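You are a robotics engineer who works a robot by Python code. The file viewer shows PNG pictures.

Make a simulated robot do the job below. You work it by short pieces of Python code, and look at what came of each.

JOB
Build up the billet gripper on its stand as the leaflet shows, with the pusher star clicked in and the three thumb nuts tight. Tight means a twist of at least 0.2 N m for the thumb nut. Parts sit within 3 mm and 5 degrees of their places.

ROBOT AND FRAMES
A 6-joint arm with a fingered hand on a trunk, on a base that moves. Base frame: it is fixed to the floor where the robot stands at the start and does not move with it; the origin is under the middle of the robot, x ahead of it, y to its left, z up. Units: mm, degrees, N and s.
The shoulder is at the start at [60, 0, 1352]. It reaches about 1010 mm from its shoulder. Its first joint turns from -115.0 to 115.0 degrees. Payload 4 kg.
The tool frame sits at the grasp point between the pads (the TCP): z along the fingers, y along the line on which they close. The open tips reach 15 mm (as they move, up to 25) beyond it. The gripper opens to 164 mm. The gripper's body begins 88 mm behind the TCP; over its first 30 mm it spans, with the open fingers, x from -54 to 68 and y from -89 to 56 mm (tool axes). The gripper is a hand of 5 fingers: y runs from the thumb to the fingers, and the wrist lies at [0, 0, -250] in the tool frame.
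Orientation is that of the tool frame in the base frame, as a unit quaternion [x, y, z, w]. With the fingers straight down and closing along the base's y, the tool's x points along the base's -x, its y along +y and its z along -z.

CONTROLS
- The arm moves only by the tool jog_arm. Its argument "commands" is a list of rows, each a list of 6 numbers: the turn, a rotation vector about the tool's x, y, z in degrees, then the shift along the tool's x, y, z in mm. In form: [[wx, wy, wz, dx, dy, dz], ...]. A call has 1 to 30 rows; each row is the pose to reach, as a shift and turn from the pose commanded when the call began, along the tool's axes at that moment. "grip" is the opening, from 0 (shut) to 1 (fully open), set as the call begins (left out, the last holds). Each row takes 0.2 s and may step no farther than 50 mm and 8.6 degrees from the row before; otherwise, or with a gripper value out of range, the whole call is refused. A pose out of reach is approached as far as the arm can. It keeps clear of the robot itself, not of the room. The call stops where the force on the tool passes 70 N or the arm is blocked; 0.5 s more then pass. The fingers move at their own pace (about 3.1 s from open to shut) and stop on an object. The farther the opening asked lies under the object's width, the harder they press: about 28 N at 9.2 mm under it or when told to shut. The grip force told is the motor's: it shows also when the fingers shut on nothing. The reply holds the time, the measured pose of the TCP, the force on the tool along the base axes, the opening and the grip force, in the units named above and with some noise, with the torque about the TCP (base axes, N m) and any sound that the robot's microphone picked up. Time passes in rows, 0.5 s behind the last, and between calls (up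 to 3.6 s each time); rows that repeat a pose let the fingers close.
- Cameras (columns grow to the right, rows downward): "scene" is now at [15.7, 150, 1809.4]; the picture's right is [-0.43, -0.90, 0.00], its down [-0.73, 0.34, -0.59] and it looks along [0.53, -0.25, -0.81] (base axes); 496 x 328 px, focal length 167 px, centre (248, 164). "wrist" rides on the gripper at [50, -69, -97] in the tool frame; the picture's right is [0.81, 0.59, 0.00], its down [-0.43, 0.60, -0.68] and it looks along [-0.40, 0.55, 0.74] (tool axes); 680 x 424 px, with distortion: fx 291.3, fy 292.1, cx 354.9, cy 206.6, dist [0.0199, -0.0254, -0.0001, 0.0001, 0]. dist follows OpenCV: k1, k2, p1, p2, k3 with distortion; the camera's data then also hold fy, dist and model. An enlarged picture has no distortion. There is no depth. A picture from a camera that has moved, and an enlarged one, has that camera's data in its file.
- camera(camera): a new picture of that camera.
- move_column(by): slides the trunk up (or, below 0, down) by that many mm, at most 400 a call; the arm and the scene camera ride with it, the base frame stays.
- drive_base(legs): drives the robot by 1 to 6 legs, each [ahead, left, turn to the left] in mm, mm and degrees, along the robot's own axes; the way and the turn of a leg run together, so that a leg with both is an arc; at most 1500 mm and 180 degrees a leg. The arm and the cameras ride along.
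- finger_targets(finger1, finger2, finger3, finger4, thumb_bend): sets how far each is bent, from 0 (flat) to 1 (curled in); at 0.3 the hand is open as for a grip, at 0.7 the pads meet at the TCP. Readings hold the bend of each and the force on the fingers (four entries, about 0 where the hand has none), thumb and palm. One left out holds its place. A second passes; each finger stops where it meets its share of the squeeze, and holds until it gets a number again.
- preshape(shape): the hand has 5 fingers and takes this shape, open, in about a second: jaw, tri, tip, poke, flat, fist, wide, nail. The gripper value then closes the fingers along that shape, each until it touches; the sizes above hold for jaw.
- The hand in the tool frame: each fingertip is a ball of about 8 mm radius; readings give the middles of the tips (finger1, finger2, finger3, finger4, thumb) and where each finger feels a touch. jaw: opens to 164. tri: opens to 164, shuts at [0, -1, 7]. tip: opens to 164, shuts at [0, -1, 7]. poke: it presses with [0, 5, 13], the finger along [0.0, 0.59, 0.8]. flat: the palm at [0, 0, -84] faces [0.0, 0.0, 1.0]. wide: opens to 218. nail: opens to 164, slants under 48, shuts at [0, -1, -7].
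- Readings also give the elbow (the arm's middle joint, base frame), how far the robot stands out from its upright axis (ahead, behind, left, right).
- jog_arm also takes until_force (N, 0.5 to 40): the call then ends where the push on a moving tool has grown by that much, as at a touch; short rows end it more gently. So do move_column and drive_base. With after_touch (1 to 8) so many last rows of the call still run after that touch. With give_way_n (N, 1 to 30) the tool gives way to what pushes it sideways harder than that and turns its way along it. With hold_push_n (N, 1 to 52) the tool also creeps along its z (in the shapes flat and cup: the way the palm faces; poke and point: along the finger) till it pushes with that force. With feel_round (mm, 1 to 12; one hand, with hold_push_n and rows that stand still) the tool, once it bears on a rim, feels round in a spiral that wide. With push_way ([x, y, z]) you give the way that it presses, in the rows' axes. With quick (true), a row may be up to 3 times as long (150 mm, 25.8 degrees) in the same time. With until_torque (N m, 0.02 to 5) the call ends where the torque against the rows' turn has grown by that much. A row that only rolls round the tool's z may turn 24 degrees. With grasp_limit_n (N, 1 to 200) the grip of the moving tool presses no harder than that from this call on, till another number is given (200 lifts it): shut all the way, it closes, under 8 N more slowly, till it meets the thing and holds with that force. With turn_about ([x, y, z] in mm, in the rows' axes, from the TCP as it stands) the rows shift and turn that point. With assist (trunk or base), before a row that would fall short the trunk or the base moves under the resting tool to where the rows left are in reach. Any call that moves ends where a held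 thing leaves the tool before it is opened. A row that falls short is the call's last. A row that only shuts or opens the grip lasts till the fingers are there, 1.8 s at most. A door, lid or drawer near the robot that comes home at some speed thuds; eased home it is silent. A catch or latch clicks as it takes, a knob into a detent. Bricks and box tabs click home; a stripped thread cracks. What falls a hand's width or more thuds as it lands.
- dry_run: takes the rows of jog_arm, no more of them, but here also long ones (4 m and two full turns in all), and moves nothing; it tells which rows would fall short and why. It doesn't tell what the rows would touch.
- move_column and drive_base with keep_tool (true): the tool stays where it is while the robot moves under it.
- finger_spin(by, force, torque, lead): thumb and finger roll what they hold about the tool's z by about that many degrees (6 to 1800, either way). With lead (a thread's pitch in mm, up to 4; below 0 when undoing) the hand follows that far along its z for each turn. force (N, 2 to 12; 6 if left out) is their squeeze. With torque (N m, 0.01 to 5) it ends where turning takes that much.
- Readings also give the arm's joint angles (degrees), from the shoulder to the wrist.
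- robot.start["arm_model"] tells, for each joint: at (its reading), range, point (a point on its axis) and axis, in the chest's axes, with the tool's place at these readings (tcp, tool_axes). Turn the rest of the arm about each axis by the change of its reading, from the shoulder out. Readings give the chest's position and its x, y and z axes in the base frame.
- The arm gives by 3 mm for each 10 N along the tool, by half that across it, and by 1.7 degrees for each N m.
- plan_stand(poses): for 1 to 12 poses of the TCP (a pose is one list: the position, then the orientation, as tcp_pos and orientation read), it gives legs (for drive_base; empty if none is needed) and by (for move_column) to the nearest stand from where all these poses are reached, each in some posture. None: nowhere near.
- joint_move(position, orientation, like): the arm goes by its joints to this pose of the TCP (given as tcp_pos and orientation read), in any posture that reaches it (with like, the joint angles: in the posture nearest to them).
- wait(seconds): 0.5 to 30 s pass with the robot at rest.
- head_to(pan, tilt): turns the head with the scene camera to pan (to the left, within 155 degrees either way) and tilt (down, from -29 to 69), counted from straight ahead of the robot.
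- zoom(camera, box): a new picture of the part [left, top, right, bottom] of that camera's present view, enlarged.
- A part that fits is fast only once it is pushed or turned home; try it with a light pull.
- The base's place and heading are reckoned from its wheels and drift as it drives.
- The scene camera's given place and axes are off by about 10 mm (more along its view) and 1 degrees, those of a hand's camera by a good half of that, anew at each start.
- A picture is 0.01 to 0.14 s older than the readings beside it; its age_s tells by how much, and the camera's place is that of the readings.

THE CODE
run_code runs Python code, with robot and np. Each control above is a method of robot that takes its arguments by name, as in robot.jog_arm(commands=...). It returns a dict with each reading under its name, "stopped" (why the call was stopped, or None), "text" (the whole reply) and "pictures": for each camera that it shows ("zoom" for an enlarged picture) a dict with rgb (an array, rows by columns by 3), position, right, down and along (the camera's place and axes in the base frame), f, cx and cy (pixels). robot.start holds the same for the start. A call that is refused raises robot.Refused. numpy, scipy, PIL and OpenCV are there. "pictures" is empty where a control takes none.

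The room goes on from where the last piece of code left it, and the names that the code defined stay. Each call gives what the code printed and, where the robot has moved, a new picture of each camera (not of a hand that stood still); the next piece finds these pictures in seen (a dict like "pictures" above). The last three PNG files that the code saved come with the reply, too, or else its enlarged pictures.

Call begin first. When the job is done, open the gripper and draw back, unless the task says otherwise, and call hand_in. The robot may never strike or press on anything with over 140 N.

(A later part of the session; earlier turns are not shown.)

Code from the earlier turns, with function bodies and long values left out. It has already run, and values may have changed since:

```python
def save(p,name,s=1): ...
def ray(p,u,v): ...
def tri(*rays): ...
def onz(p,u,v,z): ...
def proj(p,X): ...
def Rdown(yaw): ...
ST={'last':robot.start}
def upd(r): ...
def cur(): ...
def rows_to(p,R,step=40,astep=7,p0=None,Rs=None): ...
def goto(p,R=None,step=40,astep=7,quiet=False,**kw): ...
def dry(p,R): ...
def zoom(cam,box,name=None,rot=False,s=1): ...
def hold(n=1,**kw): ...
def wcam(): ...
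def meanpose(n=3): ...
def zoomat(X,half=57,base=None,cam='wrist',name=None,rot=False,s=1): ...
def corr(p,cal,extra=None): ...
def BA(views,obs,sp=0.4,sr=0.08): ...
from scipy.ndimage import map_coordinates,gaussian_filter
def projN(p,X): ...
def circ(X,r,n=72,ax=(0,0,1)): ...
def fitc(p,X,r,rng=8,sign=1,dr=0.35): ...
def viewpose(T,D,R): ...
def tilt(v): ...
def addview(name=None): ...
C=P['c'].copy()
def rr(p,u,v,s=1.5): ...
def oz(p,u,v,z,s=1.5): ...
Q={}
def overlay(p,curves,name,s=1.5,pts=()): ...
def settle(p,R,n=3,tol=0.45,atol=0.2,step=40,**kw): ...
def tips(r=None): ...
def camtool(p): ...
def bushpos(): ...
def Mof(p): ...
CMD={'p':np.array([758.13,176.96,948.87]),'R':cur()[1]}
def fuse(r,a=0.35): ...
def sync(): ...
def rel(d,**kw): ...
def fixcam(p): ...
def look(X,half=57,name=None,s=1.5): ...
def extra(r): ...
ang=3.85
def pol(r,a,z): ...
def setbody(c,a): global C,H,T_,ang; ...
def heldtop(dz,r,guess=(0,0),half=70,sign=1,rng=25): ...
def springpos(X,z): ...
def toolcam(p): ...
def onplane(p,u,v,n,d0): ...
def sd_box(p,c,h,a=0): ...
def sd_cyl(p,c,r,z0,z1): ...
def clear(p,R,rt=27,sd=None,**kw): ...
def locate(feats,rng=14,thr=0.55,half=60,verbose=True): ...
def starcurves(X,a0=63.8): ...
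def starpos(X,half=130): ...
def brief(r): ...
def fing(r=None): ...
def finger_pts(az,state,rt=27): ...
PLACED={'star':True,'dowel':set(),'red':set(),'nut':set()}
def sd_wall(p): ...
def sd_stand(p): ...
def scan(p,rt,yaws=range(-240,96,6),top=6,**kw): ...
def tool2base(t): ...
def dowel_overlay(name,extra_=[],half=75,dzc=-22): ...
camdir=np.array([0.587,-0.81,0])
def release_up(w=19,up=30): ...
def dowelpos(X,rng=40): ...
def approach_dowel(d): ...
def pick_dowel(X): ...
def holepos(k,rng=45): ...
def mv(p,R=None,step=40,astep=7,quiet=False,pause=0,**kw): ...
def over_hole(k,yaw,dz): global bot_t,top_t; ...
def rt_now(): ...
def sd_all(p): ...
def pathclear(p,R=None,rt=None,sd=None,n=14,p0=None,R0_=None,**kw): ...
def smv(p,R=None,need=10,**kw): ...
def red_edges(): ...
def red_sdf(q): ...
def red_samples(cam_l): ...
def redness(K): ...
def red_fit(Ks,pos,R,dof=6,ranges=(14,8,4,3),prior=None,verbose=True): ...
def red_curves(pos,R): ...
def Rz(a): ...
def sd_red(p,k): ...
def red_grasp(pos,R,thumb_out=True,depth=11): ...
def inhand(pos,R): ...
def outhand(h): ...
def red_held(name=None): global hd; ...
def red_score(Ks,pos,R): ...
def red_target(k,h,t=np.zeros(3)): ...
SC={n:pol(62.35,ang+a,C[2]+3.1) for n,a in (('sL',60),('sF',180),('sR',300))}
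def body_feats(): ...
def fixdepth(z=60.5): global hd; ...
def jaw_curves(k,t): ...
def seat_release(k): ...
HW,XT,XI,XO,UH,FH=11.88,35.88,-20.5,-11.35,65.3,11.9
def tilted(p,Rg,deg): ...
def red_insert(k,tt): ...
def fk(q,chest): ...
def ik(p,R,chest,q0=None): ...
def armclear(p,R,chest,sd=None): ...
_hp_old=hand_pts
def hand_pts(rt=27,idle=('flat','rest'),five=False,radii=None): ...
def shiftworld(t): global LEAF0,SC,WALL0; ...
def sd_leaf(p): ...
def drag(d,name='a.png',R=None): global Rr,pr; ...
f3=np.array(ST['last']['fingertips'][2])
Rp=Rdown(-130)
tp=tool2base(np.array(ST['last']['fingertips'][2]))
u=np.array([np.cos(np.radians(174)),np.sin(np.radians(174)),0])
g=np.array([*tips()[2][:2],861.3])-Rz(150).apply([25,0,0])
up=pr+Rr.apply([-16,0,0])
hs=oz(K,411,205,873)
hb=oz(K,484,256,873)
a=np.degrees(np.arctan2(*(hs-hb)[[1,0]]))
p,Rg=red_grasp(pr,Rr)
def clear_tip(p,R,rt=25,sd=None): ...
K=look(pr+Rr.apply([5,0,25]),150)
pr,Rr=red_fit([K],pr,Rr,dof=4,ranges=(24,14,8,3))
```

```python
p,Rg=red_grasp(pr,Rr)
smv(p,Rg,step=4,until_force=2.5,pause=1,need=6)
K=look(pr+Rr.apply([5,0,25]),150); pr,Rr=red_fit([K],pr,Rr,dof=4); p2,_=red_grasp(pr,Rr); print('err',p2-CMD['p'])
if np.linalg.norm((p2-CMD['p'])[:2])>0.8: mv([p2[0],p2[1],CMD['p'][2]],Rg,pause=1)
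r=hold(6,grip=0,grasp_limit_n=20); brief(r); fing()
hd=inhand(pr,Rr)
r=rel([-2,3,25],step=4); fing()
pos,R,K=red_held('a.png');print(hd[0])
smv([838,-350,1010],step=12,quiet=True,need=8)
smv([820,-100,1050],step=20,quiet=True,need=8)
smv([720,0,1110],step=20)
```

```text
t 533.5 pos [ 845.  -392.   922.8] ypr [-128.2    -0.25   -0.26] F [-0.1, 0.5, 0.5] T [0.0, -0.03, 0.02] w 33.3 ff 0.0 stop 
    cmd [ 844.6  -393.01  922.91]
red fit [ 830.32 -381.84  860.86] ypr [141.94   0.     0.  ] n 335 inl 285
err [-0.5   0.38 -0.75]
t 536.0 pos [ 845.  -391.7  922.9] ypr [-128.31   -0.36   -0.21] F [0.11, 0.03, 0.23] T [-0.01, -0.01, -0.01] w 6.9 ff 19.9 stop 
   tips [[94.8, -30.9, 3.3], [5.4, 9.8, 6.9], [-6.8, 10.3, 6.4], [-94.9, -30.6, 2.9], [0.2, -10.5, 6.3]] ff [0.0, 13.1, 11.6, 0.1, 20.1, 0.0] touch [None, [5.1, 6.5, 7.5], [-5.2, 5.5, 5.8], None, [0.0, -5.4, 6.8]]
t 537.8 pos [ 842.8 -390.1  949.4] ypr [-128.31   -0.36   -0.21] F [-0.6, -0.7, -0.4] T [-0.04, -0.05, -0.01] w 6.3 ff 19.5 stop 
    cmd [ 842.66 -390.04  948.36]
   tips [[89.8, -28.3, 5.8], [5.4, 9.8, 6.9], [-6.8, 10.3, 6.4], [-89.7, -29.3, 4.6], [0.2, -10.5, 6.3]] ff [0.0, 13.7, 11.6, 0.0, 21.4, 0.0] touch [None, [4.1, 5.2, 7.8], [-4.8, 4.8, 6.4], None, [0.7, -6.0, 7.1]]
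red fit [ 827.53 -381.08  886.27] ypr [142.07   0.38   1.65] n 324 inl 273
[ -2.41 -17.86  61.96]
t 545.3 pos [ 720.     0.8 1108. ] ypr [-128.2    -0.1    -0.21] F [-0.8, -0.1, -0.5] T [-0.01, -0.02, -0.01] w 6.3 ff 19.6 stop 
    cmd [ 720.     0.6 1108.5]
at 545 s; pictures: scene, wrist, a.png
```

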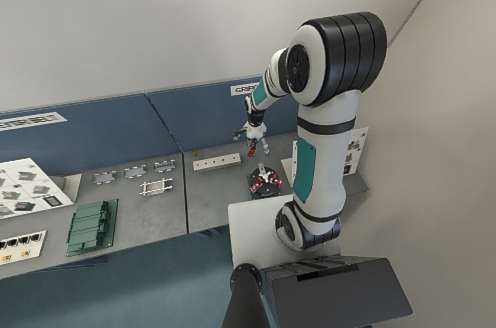

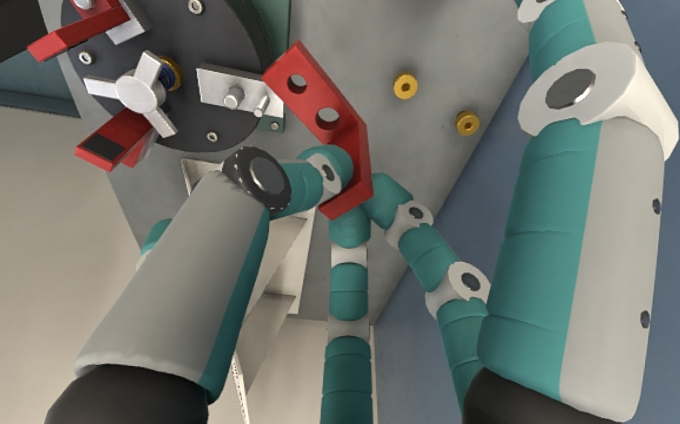

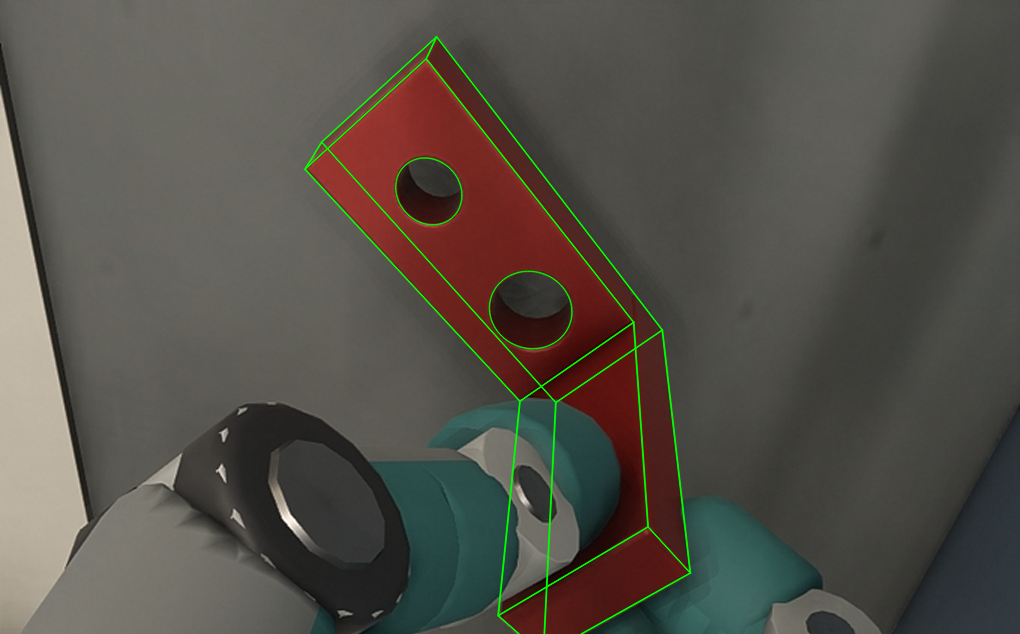

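```python
r=upd(robot.drive_base(legs=[[-88,120,0]],keep_tool=True)); brief(r); print(r['robot x, y, heading'],r['chest position']); sync()
pos,R,K=red_held()
k='A'
p,Rt=red_target(k,80);print(p,clear(*red_target(k,0),14,sd=sd_all))
smv([680,0,1115],Rdown(-200),astep=5,quiet=True)
print(robot.dry_run(commands=rows_to(*red_target(k,0),20,5))['text'])
smv(p,Rt,step=20,astep=5)
print(ST['last']['joint angles'])
pos,R,K=red_held();print(hd[0])
t=locate([(SC[n],2.2,0) for n in SC]+[(T_[j],2.9,0) for j in 'BC'],thr=0.7,rng=22);print(t)
tt=t[0] if t else np.zeros(3)
overlay(K,red_curves(pos,R)[-2:]+jaw_curves(k,tt),'b.png')
```

```text
t 548.8 pos [ 723.6   -0.3 1109. ] ypr [-128.46    0.     -0.  ] F [0.3, 0.2, -0.4] T [0.01, 0.01, -0.03] w 6.3 ff 20.3 stop 
[141.8, 56.4, -0.3] [145.2, 60.7, 1352.4]
red fit [ 708.46    8.98 1047.05] ypr [142.89   0.69   1.31] n 328 inl 291
[ 611.41  -38.32 1106.15] (18.2, 'f2')
every row is in reach
fingertips at the last pose, as now bent (base frame): [[645.0, -125.0, 1022.0], [604.0, -44.0, 1018.0], [603.0, -30.0, 1019.0], [638.0, 54.0, 1019.0], [624.0, -37.0, 1018.0]]
t 555.5 pos [ 612.4  -39.4 1104.5] ypr [92.42 -0.92 -1.36] F [-0.6, 0.3, -0.6] T [0.03, 0.0, 0.02] w 6.3 ff 20.5 stop 
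    cmd [ 612.15  -39.13 1104.91]
[12.7, 20.1, 0.0, 126.3, -1.8, 32.3, 166.1]
red fit [ 630.52  -37.5  1042.24] ypr [ 3.5  -1.13 -0.2 ] n 327 inl 298
[ -2.38 -17.47  62.9 ]
    [597.18  15.17 953.3 ] 0.52 [2.02 1.87 0.  ]
    [507.49 -44.99 953.3 ] 0.75 [ 0.51 -1.25  0.  ]
    [604.43 -92.58 953.3 ] 0.73 [ 2.01 -1.68  0.  ]
    [523.36  28.3  990.4 ] 0.21 [-5.83  9.22  0.  ]
    [ 533.03 -115.48  990.4 ] 0.81 [ 0.96 -1.97  0.  ]
(array([ 2.81, -1.63,  2.93]), [0.2, 0.1, 0.2])
at 555 s; pictures: scene, wrist, b.png
```

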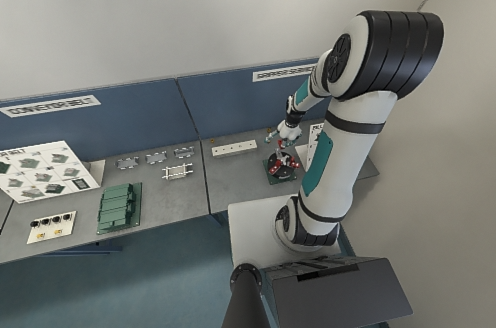

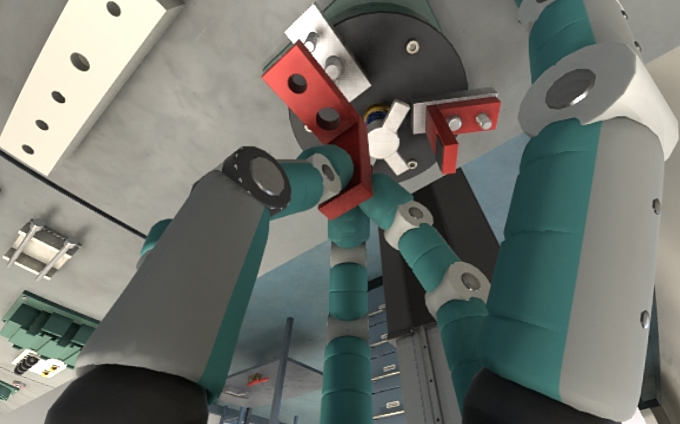

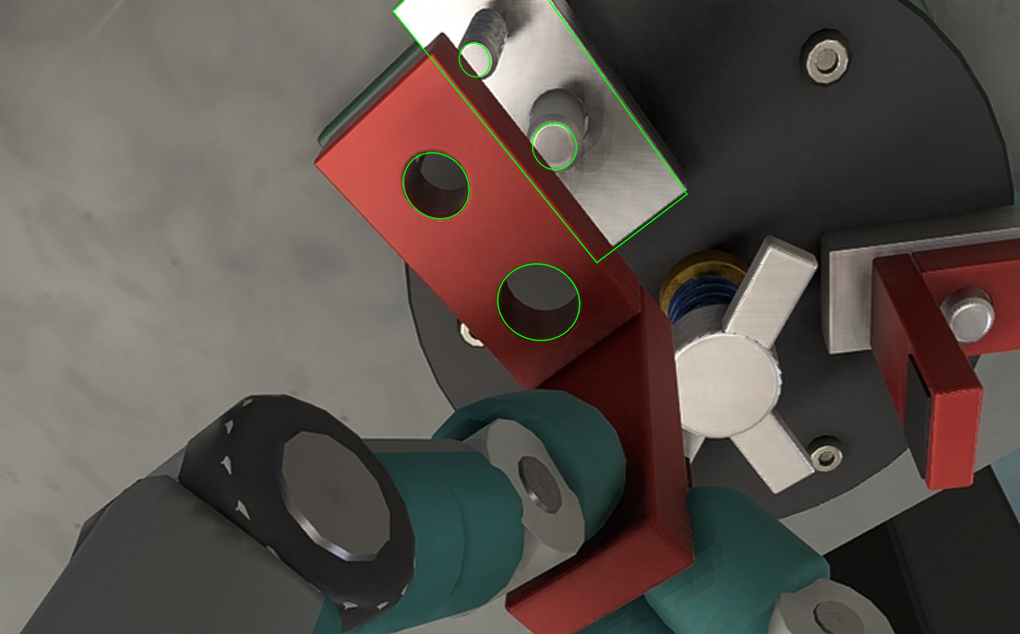

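```python
p,Rt=red_target(k,48,tt*[1,1,0]);smv(p,Rt,step=8,pause=1)
pos,R,K=red_held();print(hd[0])
t=locate([(SC[n],2.2,0) for n in ('sF','sR')]+[(T_['C'],2.9,0),(C+[0,0,48],13.3,0)],thr=0.55,rng=18);print(t)
tt=t[0]
overlay(K,red_curves(pos,R)[-2:]+jaw_curves(k,tt),'b.png')
print(ST['last']['joint angles'],H[k]+tt-pos)
```

```text
t 556.7 pos [ 616.2  -38.3 1075.2] ypr [93.    0.29 -1.14] F [0.7, 0.2, -0.6] T [0.02, 0.03, -0.02] w 6.3 ff 19.7 stop 
    cmd [ 615.71  -39.62 1075.35]
red fit [ 632.68  -37.46 1011.96] ypr [ 3.91 -0.15  0.3 ] n 329 inl 292
[ -2.51 -17.45  63.24]
    [507.49 -44.99 953.3 ] 0.86 [ 2.41 -1.08  0.  ]
    [604.43 -92.58 953.3 ] 0.74 [ 3.33 -1.26  0.  ]
    [ 533.03 -115.48  990.4 ] 0.78 [ 2.96 -1.33  0.  ]
    [569.7 -40.8 998.2] 0.42 [ 3.06 -1.92  0.  ]
(array([ 3.67, -1.24,  1.14]), [0.3, 0.1, 0.2])
[12.6, 24.9, 0.0, 124.6, -2.2, 30.5, 166.0] [  0.75  -0.53 -46.42]
at 557 s; pictures: scene, wrist, b.png
```

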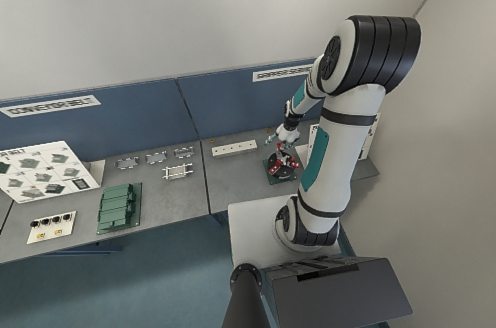

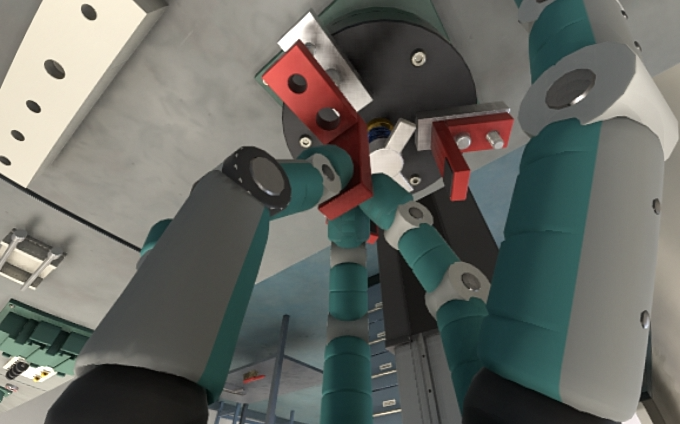

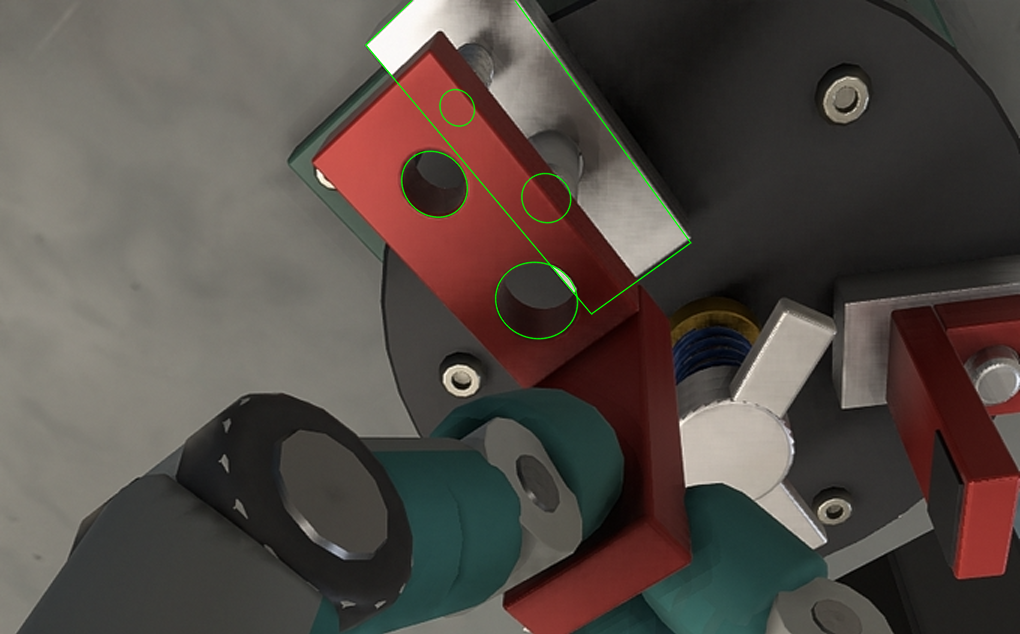

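```python
shiftworld([3.2,-1.3,0])
pos=red_insert('A',np.array([0.3,0,0.8]))
```

```text
t 558.4 pos [ 615.7  -39.1 1059.4] ypr [93.16  0.29 -1.14] F [-0.2, -0.2, -0.9] T [-0.02, 0.01, -0.04] w 6.3 ff 20.0 stop 
    cmd [ 616.24  -39.65 1058.48]
red fit [633.16 -37.57 995.29] ypr [4.22 0.08 0.13] n 329 inl 293
    [600.38  13.87 953.3 ] 0.57 [ 3.5  -0.36  0.  ]
    [510.69 -46.29 953.3 ] 0.93 [-0.24 -0.21  0.  ]
    [607.63 -93.88 953.3 ] 0.77 [ 0.86 -0.12  0.  ]
(array([ 1.37, -0.31,  1.65]), [0.3, 0.3])
err [  1.18  -0.8  -29.24]
t 562.9 pos [ 617.1  -41.  1043.2] ypr [93.16  0.29 -1.14] F [0.4, -0.2, -0.8] T [0.05, -0.01, 0.01] w 5.9 ff 19.8 stop 
    cmd [ 617.38  -40.4  1043.64]
red fit [634.19 -37.51 980.49] ypr [4.48 0.32 0.58] n 328 inl 288
t 567.0 pos [ 616.5  -40.  1027.2] ypr [93.16  0.29 -1.14] F [-0.1, -0.2, -1.1] T [0.02, 0.0, 0.0] w 6.7 ff 20.2 stop 
    cmd [ 617.14  -40.29 1026.79]
   tips [[89.8, -28.3, 5.8], [7.4, 9.0, 7.3], [-6.8, 9.8, 5.7], [-89.7, -29.3, 4.6], [0.2, -10.5, 6.3]] ff [0.0, 14.4, 11.1, 0.0, 23.7, 0.0] touch [None, [5.8, 4.4, 7.2], [-7.8, 4.7, 5.8], None, [0.1, -5.7, 6.9]]
red fit [634.45 -38.   964.12] ypr [ 4.63 -0.2  -0.27] n 315 inl 248
at 567 s; pictures: scene, wrist, a.png, b.png
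```

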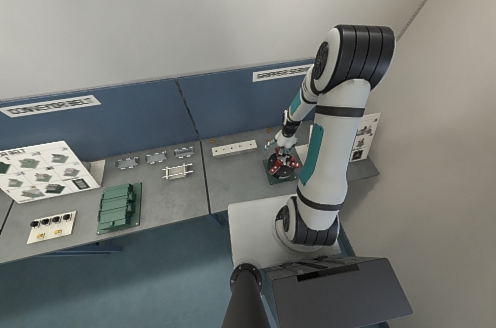

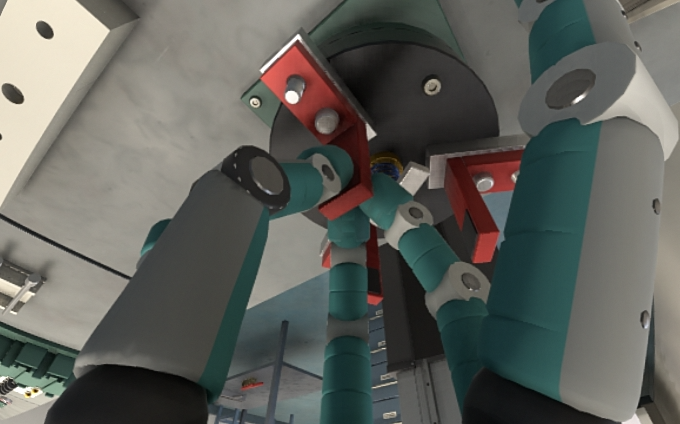

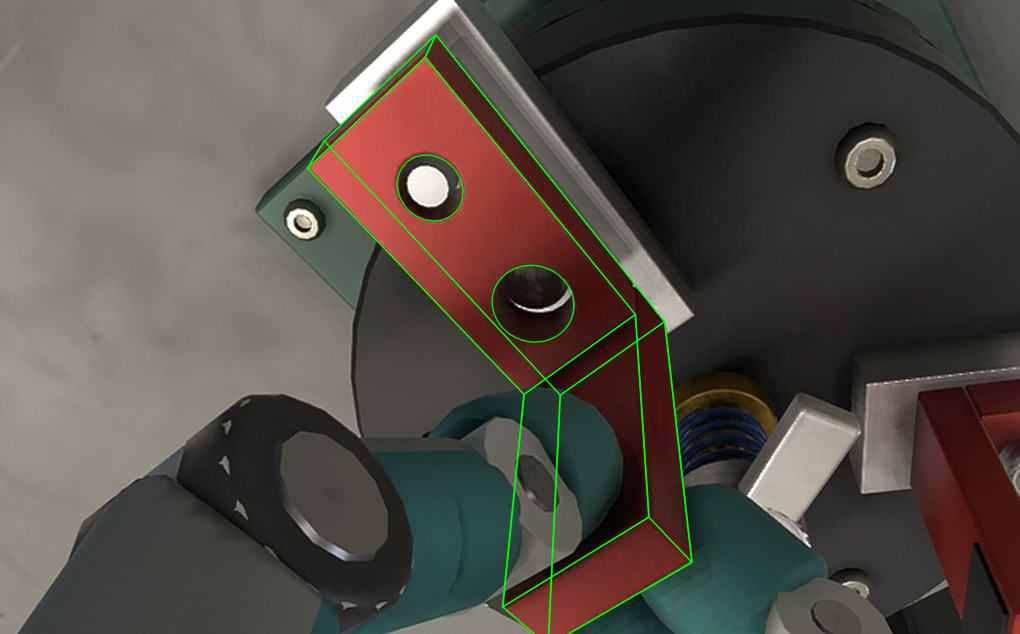

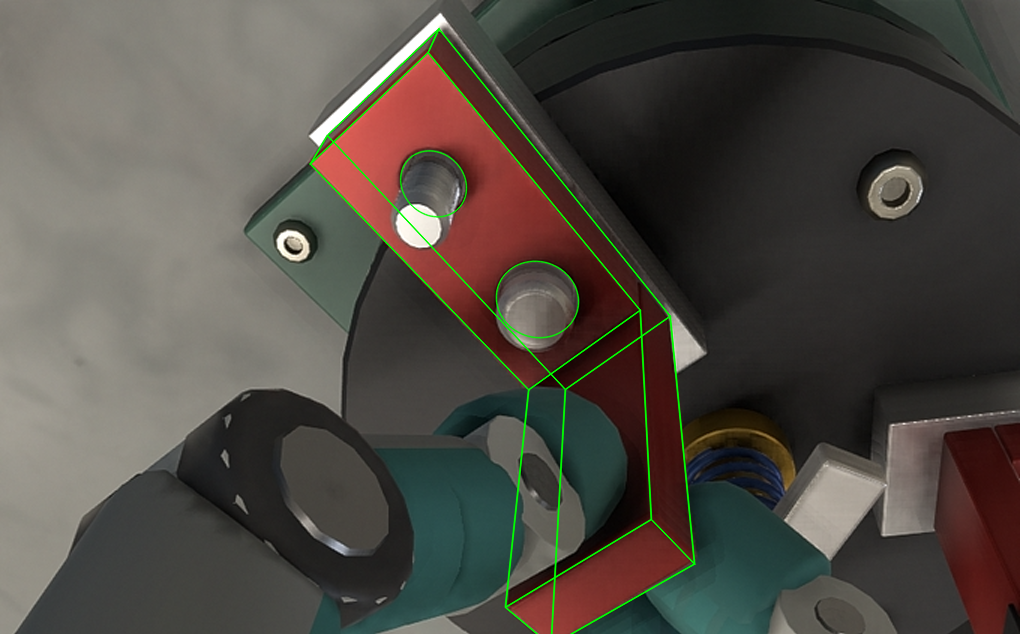

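```python
seat_release('A')
smv([680,20,1110],Rdown(-200),astep=6,quiet=True)
smv([720,20,1080],Rdown(-100),quiet=True)
def scan2(p,rt,idle,yaws):
    HP,HR,HL=_hp_old(rt,idle);o=[]
    for y in yaws:
        d=sd_all(np.array(p)+Rdown(y).apply(HP))-HR;o.append((y,int(round(d.min())),HL[d.argmin()]))
    return o
for idle in [('flat','rest'),('flat',),()]:
    print(idle,[x for x in scan2([*T_['A'][:2],1002],22,idle,range(-266,94,6)) if x[1]>0])
```

```text
t 568.8 pos [ 616.3  -39.1 1026.1] ypr [93.08  0.29 -1.14] F [0.0, 0.2, 1.1] T [0.02, 0.0, -0.03] w 6.7 ff 19.8 stop stopped in row 5: the force on the tool changed by as much as was aske
    cmd [ 617.14  -40.29 1025.79]
t 571.4 pos [ 617.5  -39.7 1027.4] ypr [93.08  0.21 -1.06] F [-0.68, 0.21, 0.65] T [0.0, 0.0, -0.01] w 29.2 ff 0.0 stop 
red fit [633.65 -36.73 963.07] ypr [ 5.02 -0.92 -0.99] n 329 inl 280
('flat', 'rest') [(-194, 1, 'f3'), (-50, 1, 'th')]
('flat',) [(-194, 1, 'f3'), (-164, 7, 'f4'), (-158, 5, 'f4'), (-152, 7, 'f4'), (-50, 1, 'th'), (-20, 7, 'f1'), (-14, 5, 'f1'), (-8, 7, 'f1')]
() [(-194, 1, 'f3'), (-188, 4, 'f3'), (-182, 8, 'f3'), (-176, 10, 'f3'), (-170, 10, 'th'), (-164, 10, 'th'), (-158, 10, 'f3'), (-152, 10, 'f2'), (-146, 10, 'f2'), (-140, 10, 'f3'), (-134, 8, 'th'), (-128, 4, 'th'), (-50, 1, 'th'), (-44, 4, 'th'), (-38, 8, 'th'), (-32, 10, 'f3'), (-26, 10, 'f2'), (-20, 10, 'th'), (-14, 10, 'f3'), (-8, 10, 'f2'), (-2, 10, 'th'), (4, 10, 'f3'), (10, 8, 'f2'), (16, 4, 'f2')]
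at 580 s; pictures: scene, wrist, a.png
```

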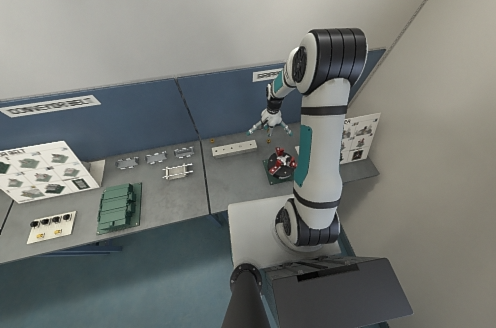

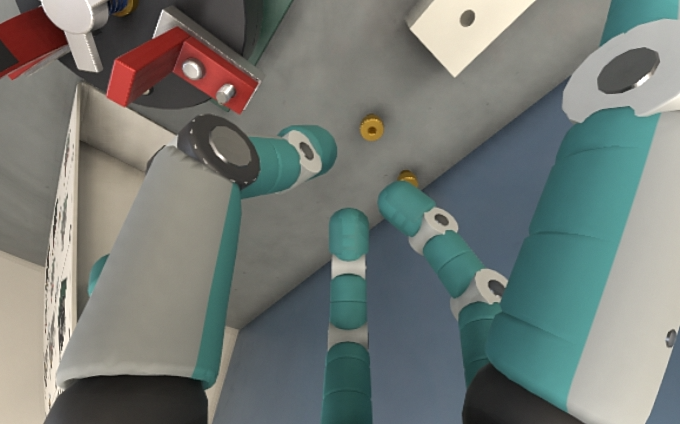

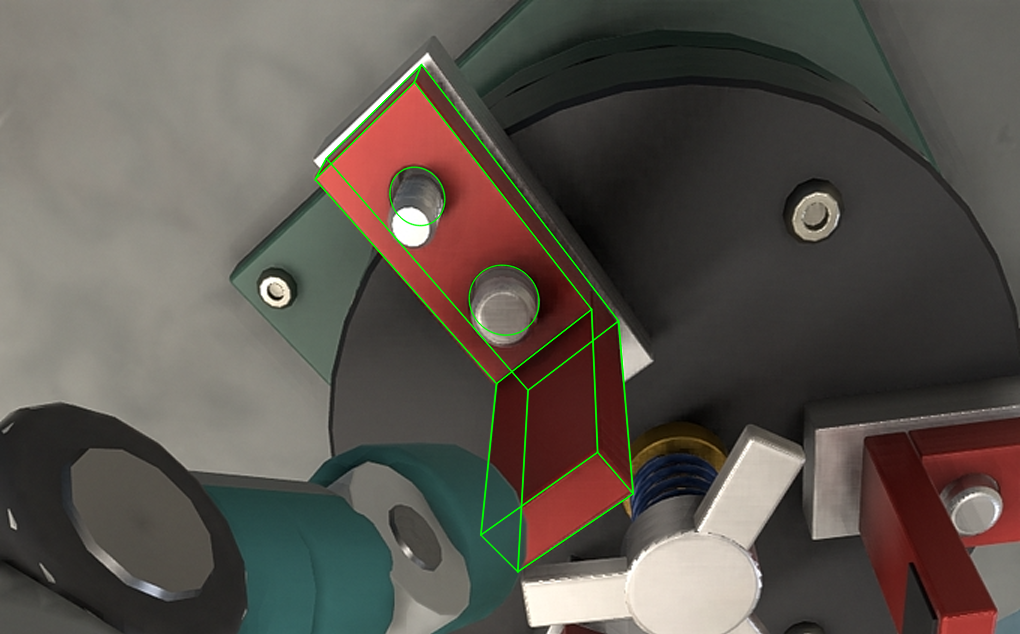

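```python
RACK0=np.array([735.1,66.3,898.3])+[2,1,0]
def sd_rack(p): return sd_box(Rz(-ang).apply(p-RACK0),[30,150,-18],[30,152,18])
def sd_all(p): return np.minimum(np.minimum(sd_stand(p),sd_wall(p)),sd_rack(p))
n1=Q['nut1'].copy();n1[2]=885.8
print([x for x in scan2([n1[0],n1[1],887],28,('flat','rest'),range(-200,60,10)) if x[1]>8])
def nutpos(X,rng=40,half=70):
    K=look(X,half)
    im=K['rgb'].astype(float)
    gs=[gaussian_filter(np.log(im[...,c]+15),0.9) for c in range(3)]
    grads=[np.gradient(g) for g in gs]
    gold=gaussian_filter(((im[...,0]-im[...,2])/(im[...,0]+20)>0.35).astype(float),1)
    def ring(c_):
        uv=projN(K,c_);tn=np.roll(uv,-1,0)-np.roll(uv,1,0);n=np.c_[tn[:,1],-tn[:,0]];n/=np.linalg.norm(n,axis=1)[:,None];return uv,n
    rings=[ring(circ(X,4.6)),ring(circ(X,12.2))]
    face=projN(K,np.vstack([circ(X,6,24),circ(X,10.8,36)]))
    def sc(s):
        tot=0
        for (uv,n),w in zip(rings,(1,.7)):
            P_=(uv+s).T[::-1]-0.5
            d=np.sqrt(sum((map_coordinates(gx,P_,order=1,mode='nearest')*n[:,0]+map_coordinates(gy,P_,order=1,mode='nearest')*n[:,1])**2 for gy,gx in grads))
            tot+=w*np.mean(np.tanh(d*14))
        F=(face+s).T[::-1]-0.5;m=map_coordinates(gold,F,order=1,mode='nearest')
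        v=map_coordinates(gs[0],F,order=1,mode='nearest')
        return tot+0.5*m.mean()-2*np.median(np.abs(v-np.median(v)))
    best=max((sc(np.array([i,j])),i,j) for i in range(-rng,rng+1,2) for j in range(-rng,rng+1,2))
    best=max((sc(np.array([i,j])),i,j) for i in best[1]+np.arange(-2,2.1,.5) for j in best[2]+np.arange(-2,2.1,.5))
    uv=projN(K,X)[0]+best[1:]
    return onz(K,*uv,X[2]),round(best[0],2),K
def nutcurves(X): return [circ(X,4.6),circ(X,12.2),circ(X-[0,0,13],13),circ(X-[0,0,24],7.5)]
hold(2,grip=42/164)
smv([n1[0],n1[1],1000],Rdown(-50),quiet=True)
smv([n1[0],n1[1],920],Rdown(-50),step=15,pause=1)
X,s,K=nutpos(n1,50);print(X,s);overlay(K,nutcurves(X),'a.png')
```

```text
[(-170, 10, 'f1'), (-160, 10, 'f4'), (-150, 11, 'f4'), (-140, 19, 'f4'), (-130, 15, 'f1'), (-60, 17, 'cam'), (-50, 12, 'cam'), (-40, 13, 'cam'), (-30, 19, 'cam'), (-20, 12, 'f1'), (-10, 10, 'f1'), (50, 13, 'f4')]
t 585.2 pos [788.7 -20.1 919.7] ypr [-50.05   0.    -0.  ] F [0.5, -1.1, -0.2] T [-0.01, -0.01, -0.03] w 42.8 ff 0.0 stop 
    cmd [787.88 -20.23 919.84]
[784.49 -19.56 885.8 ] 1.48
at 585 s; pictures: scene, wrist, a.png
```

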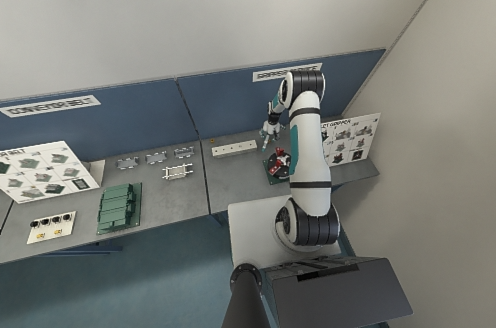

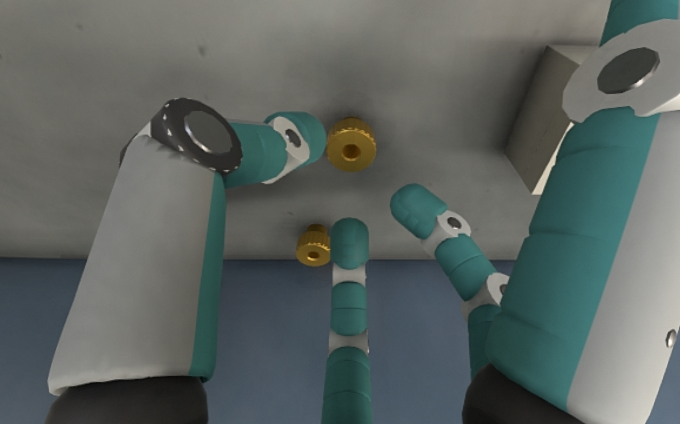

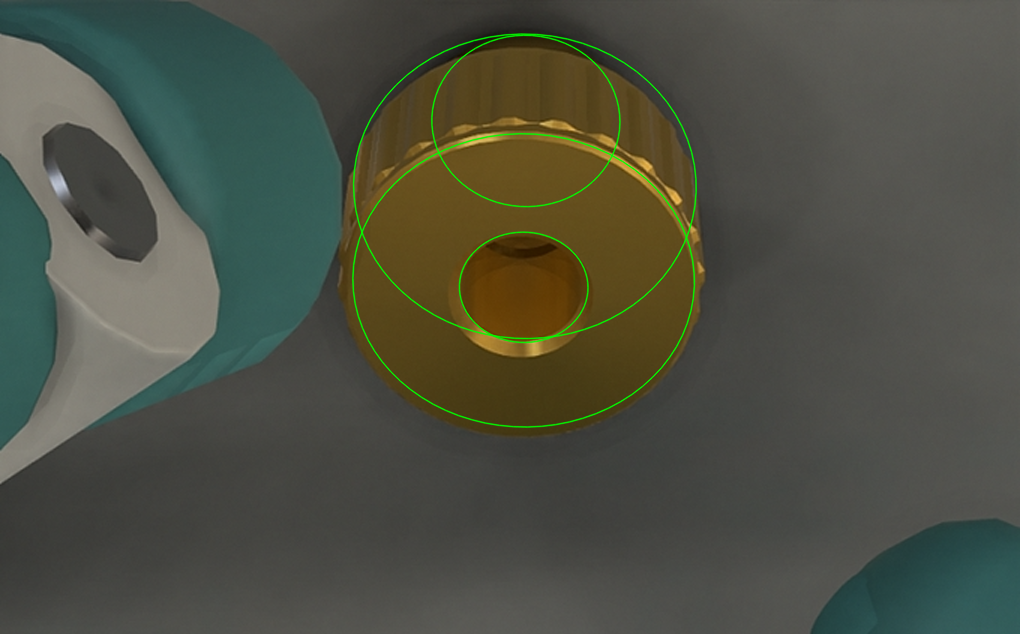

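```python
def nutpos(X,rng=40,half=70):
    K=look(X,half)
    im=K['rgb'].astype(float)
    gs=[gaussian_filter(np.log(im[...,c]+15),0.9) for c in range(3)]
    grads=[np.gradient(g) for g in gs]
    gold=gaussian_filter(((im[...,0]-im[...,2])/(im[...,0]+20)>0.35).astype(float),1)
    def ring(c_):
        uv=projN(K,c_);tn=np.roll(uv,-1,0)-np.roll(uv,1,0);n=np.c_[tn[:,1],-tn[:,0]];n/=np.linalg.norm(n,axis=1)[:,None];return uv,n
    rings=[ring(circ(X,5.1)),ring(circ(X-[0,0,.9],4.2)),ring(circ(X,12.5))]
    face=projN(K,np.vstack([circ(X,6,24),circ(X,11.3,36)]))
    def sc(s):
        tot=0
        for (uv,n),w in zip(rings,(.7,.6,1)):
            P_=(uv+s).T[::-1]-0.5
            d=np.sqrt(sum((map_coordinates(gx,P_,order=1,mode='nearest')*n[:,0]+map_coordinates(gy,P_,order=1,mode='nearest')*n[:,1])**2 for gy,gx in grads))
            tot+=w*np.mean(np.tanh(d*14))
        F=(face+s).T[::-1]-0.5;m=map_coordinates(gold,F,order=1,mode='nearest')
        v=map_coordinates(gs[0],F,order=1,mode='nearest')
        return tot+0.5*m.mean()-2*np.median(np.abs(v-np.median(v)))
    best=max((sc(np.array([i,j])),i,j) for i in range(-rng,rng+1,2) for j in range(-rng,rng+1,2))
    best=max((sc(np.array([i,j])),i,j) for i in best[1]+np.arange(-2,2.1,.5) for j in best[2]+np.arange(-2,2.1,.5))
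    uv=projN(K,X)[0]+best[1:]
    return onz(K,*uv,X[2]),round(best[0],2),K
def nutcurves(X): return [circ(X,5.1),circ(X,12.5),circ(X-[0,0,12],13),circ(X-[0,0,24],7.5)]
def pick_nut(X,Rg,force=9):
    X,s,K=nutpos(X,30);print(X,s)
    mv([X[0],X[1],905],Rg,step=6,quiet=True)
    mv([X[0],X[1],887],Rg,step=3,until_force=2.5,pause=1)
    X,s,K=nutpos(X,24);print(X,s,X-CMD['p']);overlay(K,nutcurves(X),'a.png')
    if np.linalg.norm((X-CMD['p'])[:2])>1.0: mv([X[0],X[1],887],Rg,pause=1)
    r=hold(6,grip=0,grasp_limit_n=force); brief(r); fing()
    dz=X[2]-CMD['p'][2]
    rel([0,0,25],step=4,quiet=True); fing()
    Xn,s,K=nutpos(CMD['p']+[0,0,dz],36);print(Xn-CMD['p'],s)
    K=look(Xn-[0,0,8],80);overlay(K,nutcurves(Xn),'b.png')
    return dz
dz=pick_nut(X,Rdown(-50))
```

```text
[785.2  -19.73 885.8 ] 2.25
t 587.9 pos [784.7 -18.6 887.5] ypr [-50.05   0.    -0.  ] F [0.8, 0.1, 0.0] T [0.02, -0.01, 0.02] w 42.8 ff 0.1 stop 
    cmd [785.06 -19.42 887.14]
[785.01 -19.69 885.8 ] 2.42 [-0.05 -0.27 -1.34]
t 590.4 pos [784.7 -18.6 887.4] ypr [-50.05  -0.06  -0.15] F [0.22, -0.05, 0.16] T [-0.03, -0.01, 0.01] w 20.3 ff 6.5 stop 
   tips [[93.6, -30.0, 2.4], [10.4, 15.2, 6.3], [-11.2, 14.8, 6.3], [-91.3, -29.2, 3.5], [-1.2, -18.0, 6.9]] ff [0.1, 2.6, 4.9, 0.0, 6.4, 0.0] touch [None, [8.2, 10.9, 5.9], [-9.1, 10.0, 7.3], None, [-1.1, -12.3, 6.8]]
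   tips [[88.5, -29.2, 5.0], [10.4, 15.2, 6.3], [-11.2, 14.8, 6.3], [-89.6, -29.7, 4.0], [-1.2, -18.0, 6.9]] ff [0.1, 4.0, 6.1, 0.0, 9.1, 0.1] touch [None, [7.6, 9.8, 6.6], [-9.1, 10.4, 6.5], None, [-1.6, -11.6, 7.6]]
[-0.27 -0.61 -1.34] 2.08
at 592 s; pictures: scene, wrist, a.png, b.png
```

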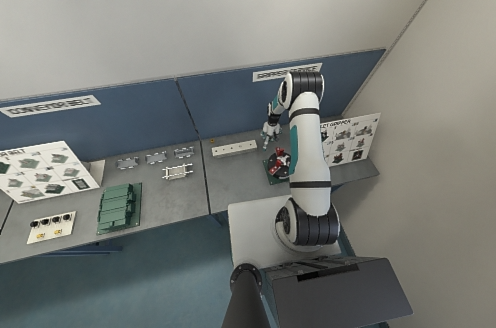

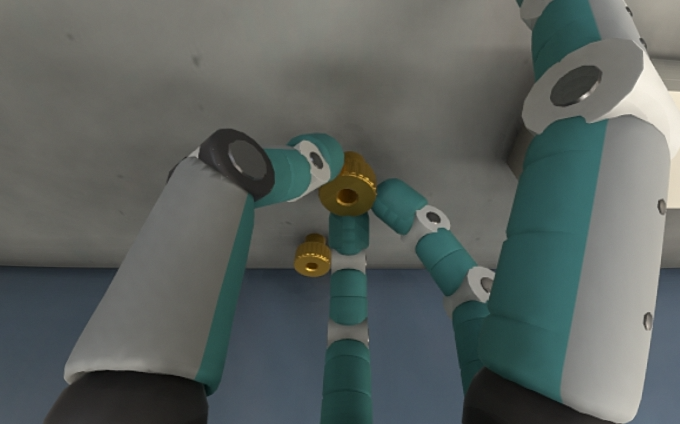

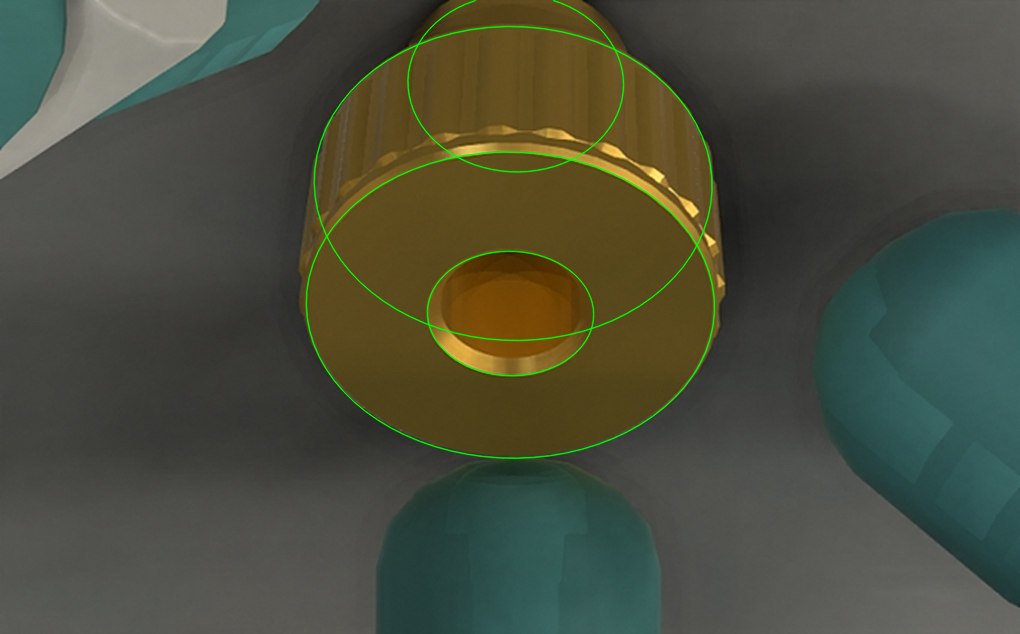

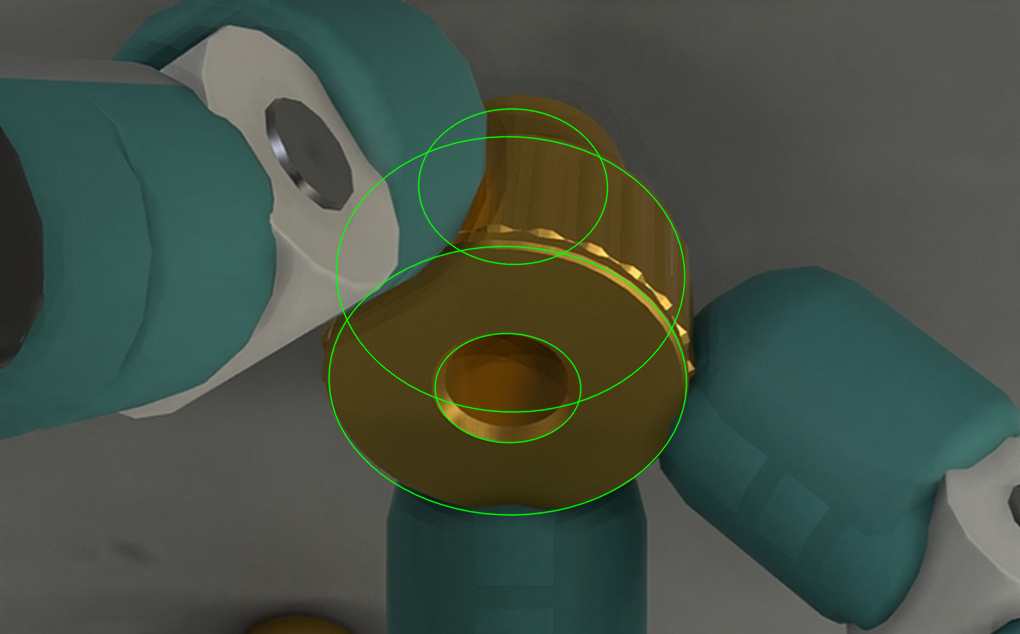

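```python
def over_stud(k,yaw):
    global nut_t
    Rk=Rdown(yaw)
    smv([T_[k][0],T_[k][1],1085],Rk,step=25,astep=6,quiet=True)
    smv([T_[k][0],T_[k][1],1048],Rk,step=8,pause=1,need=5)
    Xn,s,K=nutpos(CMD['p']+[0,0,dz],36);nut_t=cur()[1].inv().apply(Xn-CMD['p']);print('nut',nut_t,s)
    fe=[(T_[k],2.9,0),(H[k]+[0,0,18],4.6,0)]+[(SC[n],2.2,0) for n in SC]+[(T_[j],2.9,0) for j in 'ABC' if j!=k and j not in PLACED['nut']]
    t=locate(fe,thr=0.62,rng=14);print(t)
    K=look(T_[k],57);uv,s=fitc(K,T_[k],2.9,45,sign=0,dr=0.25);Xs=onz(K,*uv,T_[k][2]);print('stud',Xs-T_[k],s)
    K=look(T_[k]+[0,0,22],100)
    overlay(K,nutcurves(Xn)+[circ(Xs,2.9),circ(Xs-[0,0,14],4.75)],'a.png')
    return Xs,Rk,t
smv([CMD['p'][0]-10,CMD['p'][1],1085],step=20,quiet=True)
Xs,Rk,t=over_stud('A',-158)
```

```text
t 600.1 pos [ 658.3  -37.  1047.1] ypr [-157.99   -0.2     0.16] F [0.1, 0.2, -0.6] T [0.01, 0.0, 0.03] w 20.4 ff 9.4 stop 
    cmd [ 656.75  -36.68 1047.68]
nut [-0.6  -0.66  1.33] 2.1
    [655.91 -36.51 990.4 ] 0.59 [-1.15  1.73  0.  ]
    [632.96 -38.06 982.4 ] 0.4 [-1.79  3.15  0.  ]
    [600.38  13.87 953.3 ] 0.75 [-1.73  1.66  0.  ]
    [510.69 -46.29 953.3 ] 0.99 [-2.7   1.12  0.  ]
    [607.63 -93.88 953.3 ] 0.34 [-3.36 -4.5   0.  ]
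    [526.56  27.   990.4 ] 0.48 [3.15 1.44 0.  ]
    [ 536.23 -116.78  990.4 ] 0.16 [-4.06 -3.77  0.  ]
(array([-0.94,  2.01,  1.92]), [0.0, 0.0])
stud [-1.15  1.77  0.  ] 0.5092503201245181
at 600 s; pictures: scene, wrist, a.png
```

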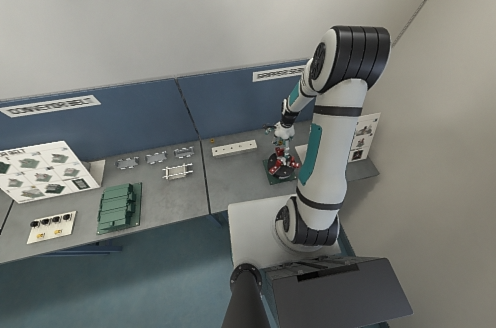

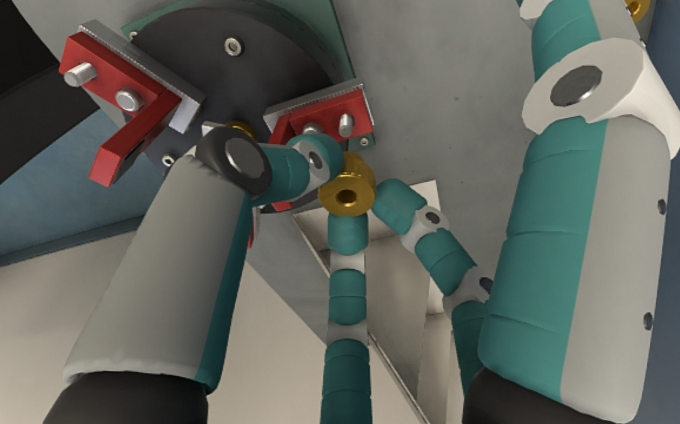

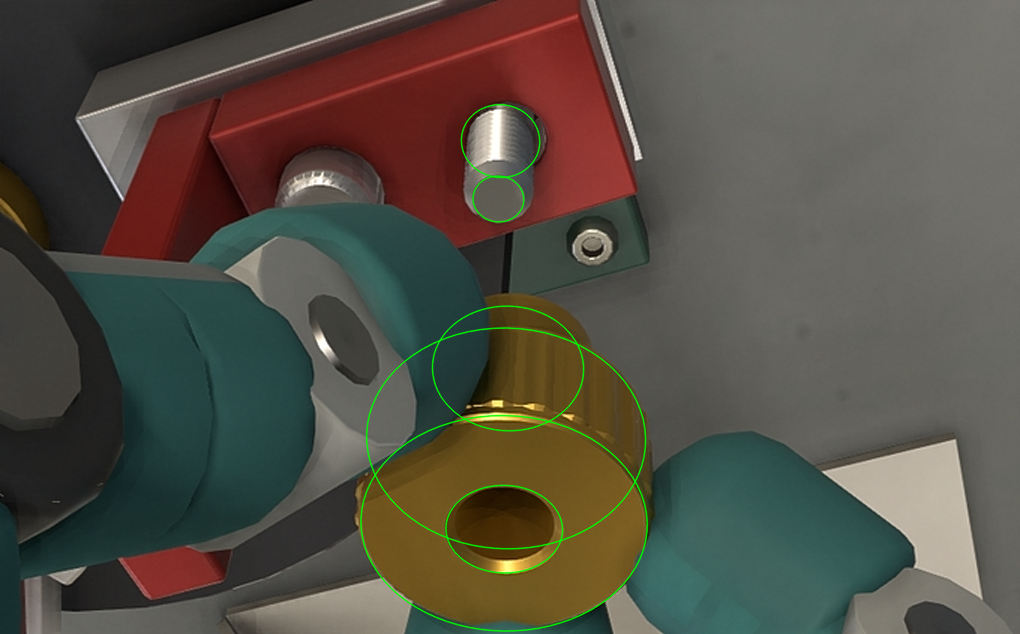

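```python
Xs=T_['A']+[-1.0,2.2,0]
p=Xs-cur()[1].apply(nut_t+0.5*camdir)
mv([p[0],p[1],1030],Rk,step=5,pause=1)
K=look(T_['A']+[0,0,14],70)
Xn=tool2base(nut_t)
overlay(K,[circ(Xn-[0,0,24],8.2),circ(Xs,2.9),circ(Xs-[0,0,14],4.75)],'a.png')
r=rel([0,0,-26],step=1,until_force=3);fing()
K=look(T_['A']+[0,0,10],80)
Xn=tool2base(nut_t)
overlay(K,[circ(Xn,5.1),circ(Xn-[0,0,24],8.2),circ(Xs-[0,0,14],4.75)],'b.png')
```

```text
t 601.6 pos [ 657.8  -33.9 1029.5] ypr [-157.99   -0.07   -0.34] F [1.1, -0.1, -0.5] T [0.0, 0.01, -0.01] w 19.8 ff 9.2 stop 
    cmd [ 656.19  -34.84 1029.86]
t 606.6 pos [ 655.7  -35.  1009.2] ypr [-158.1     0.27   -0.4 ] F [-0.9, 1.4, 1.2] T [0.0, 0.15, 0.02] w 19.8 ff 8.9 stop stopped in row 23: the force on the tool changed by as much as was ask
    cmd [ 656.19  -34.84 1009.2 ]
   tips [[88.5, -29.2, 5.0], [10.4, 15.2, 6.3], [-11.2, 14.8, 6.3], [-89.6, -29.7, 4.0], [-0.1, -16.8, 6.5]] ff [0.1, 3.4, 6.7, 1.5, 9.7, 0.0] touch [None, [8.1, 9.7, 6.3], [-9.3, 10.2, 6.9], [-88.5, -28.8, 12.0], [-0.2, -12.5, 6.5]]
at 607 s; pictures: scene, wrist, a.png, b.png
```

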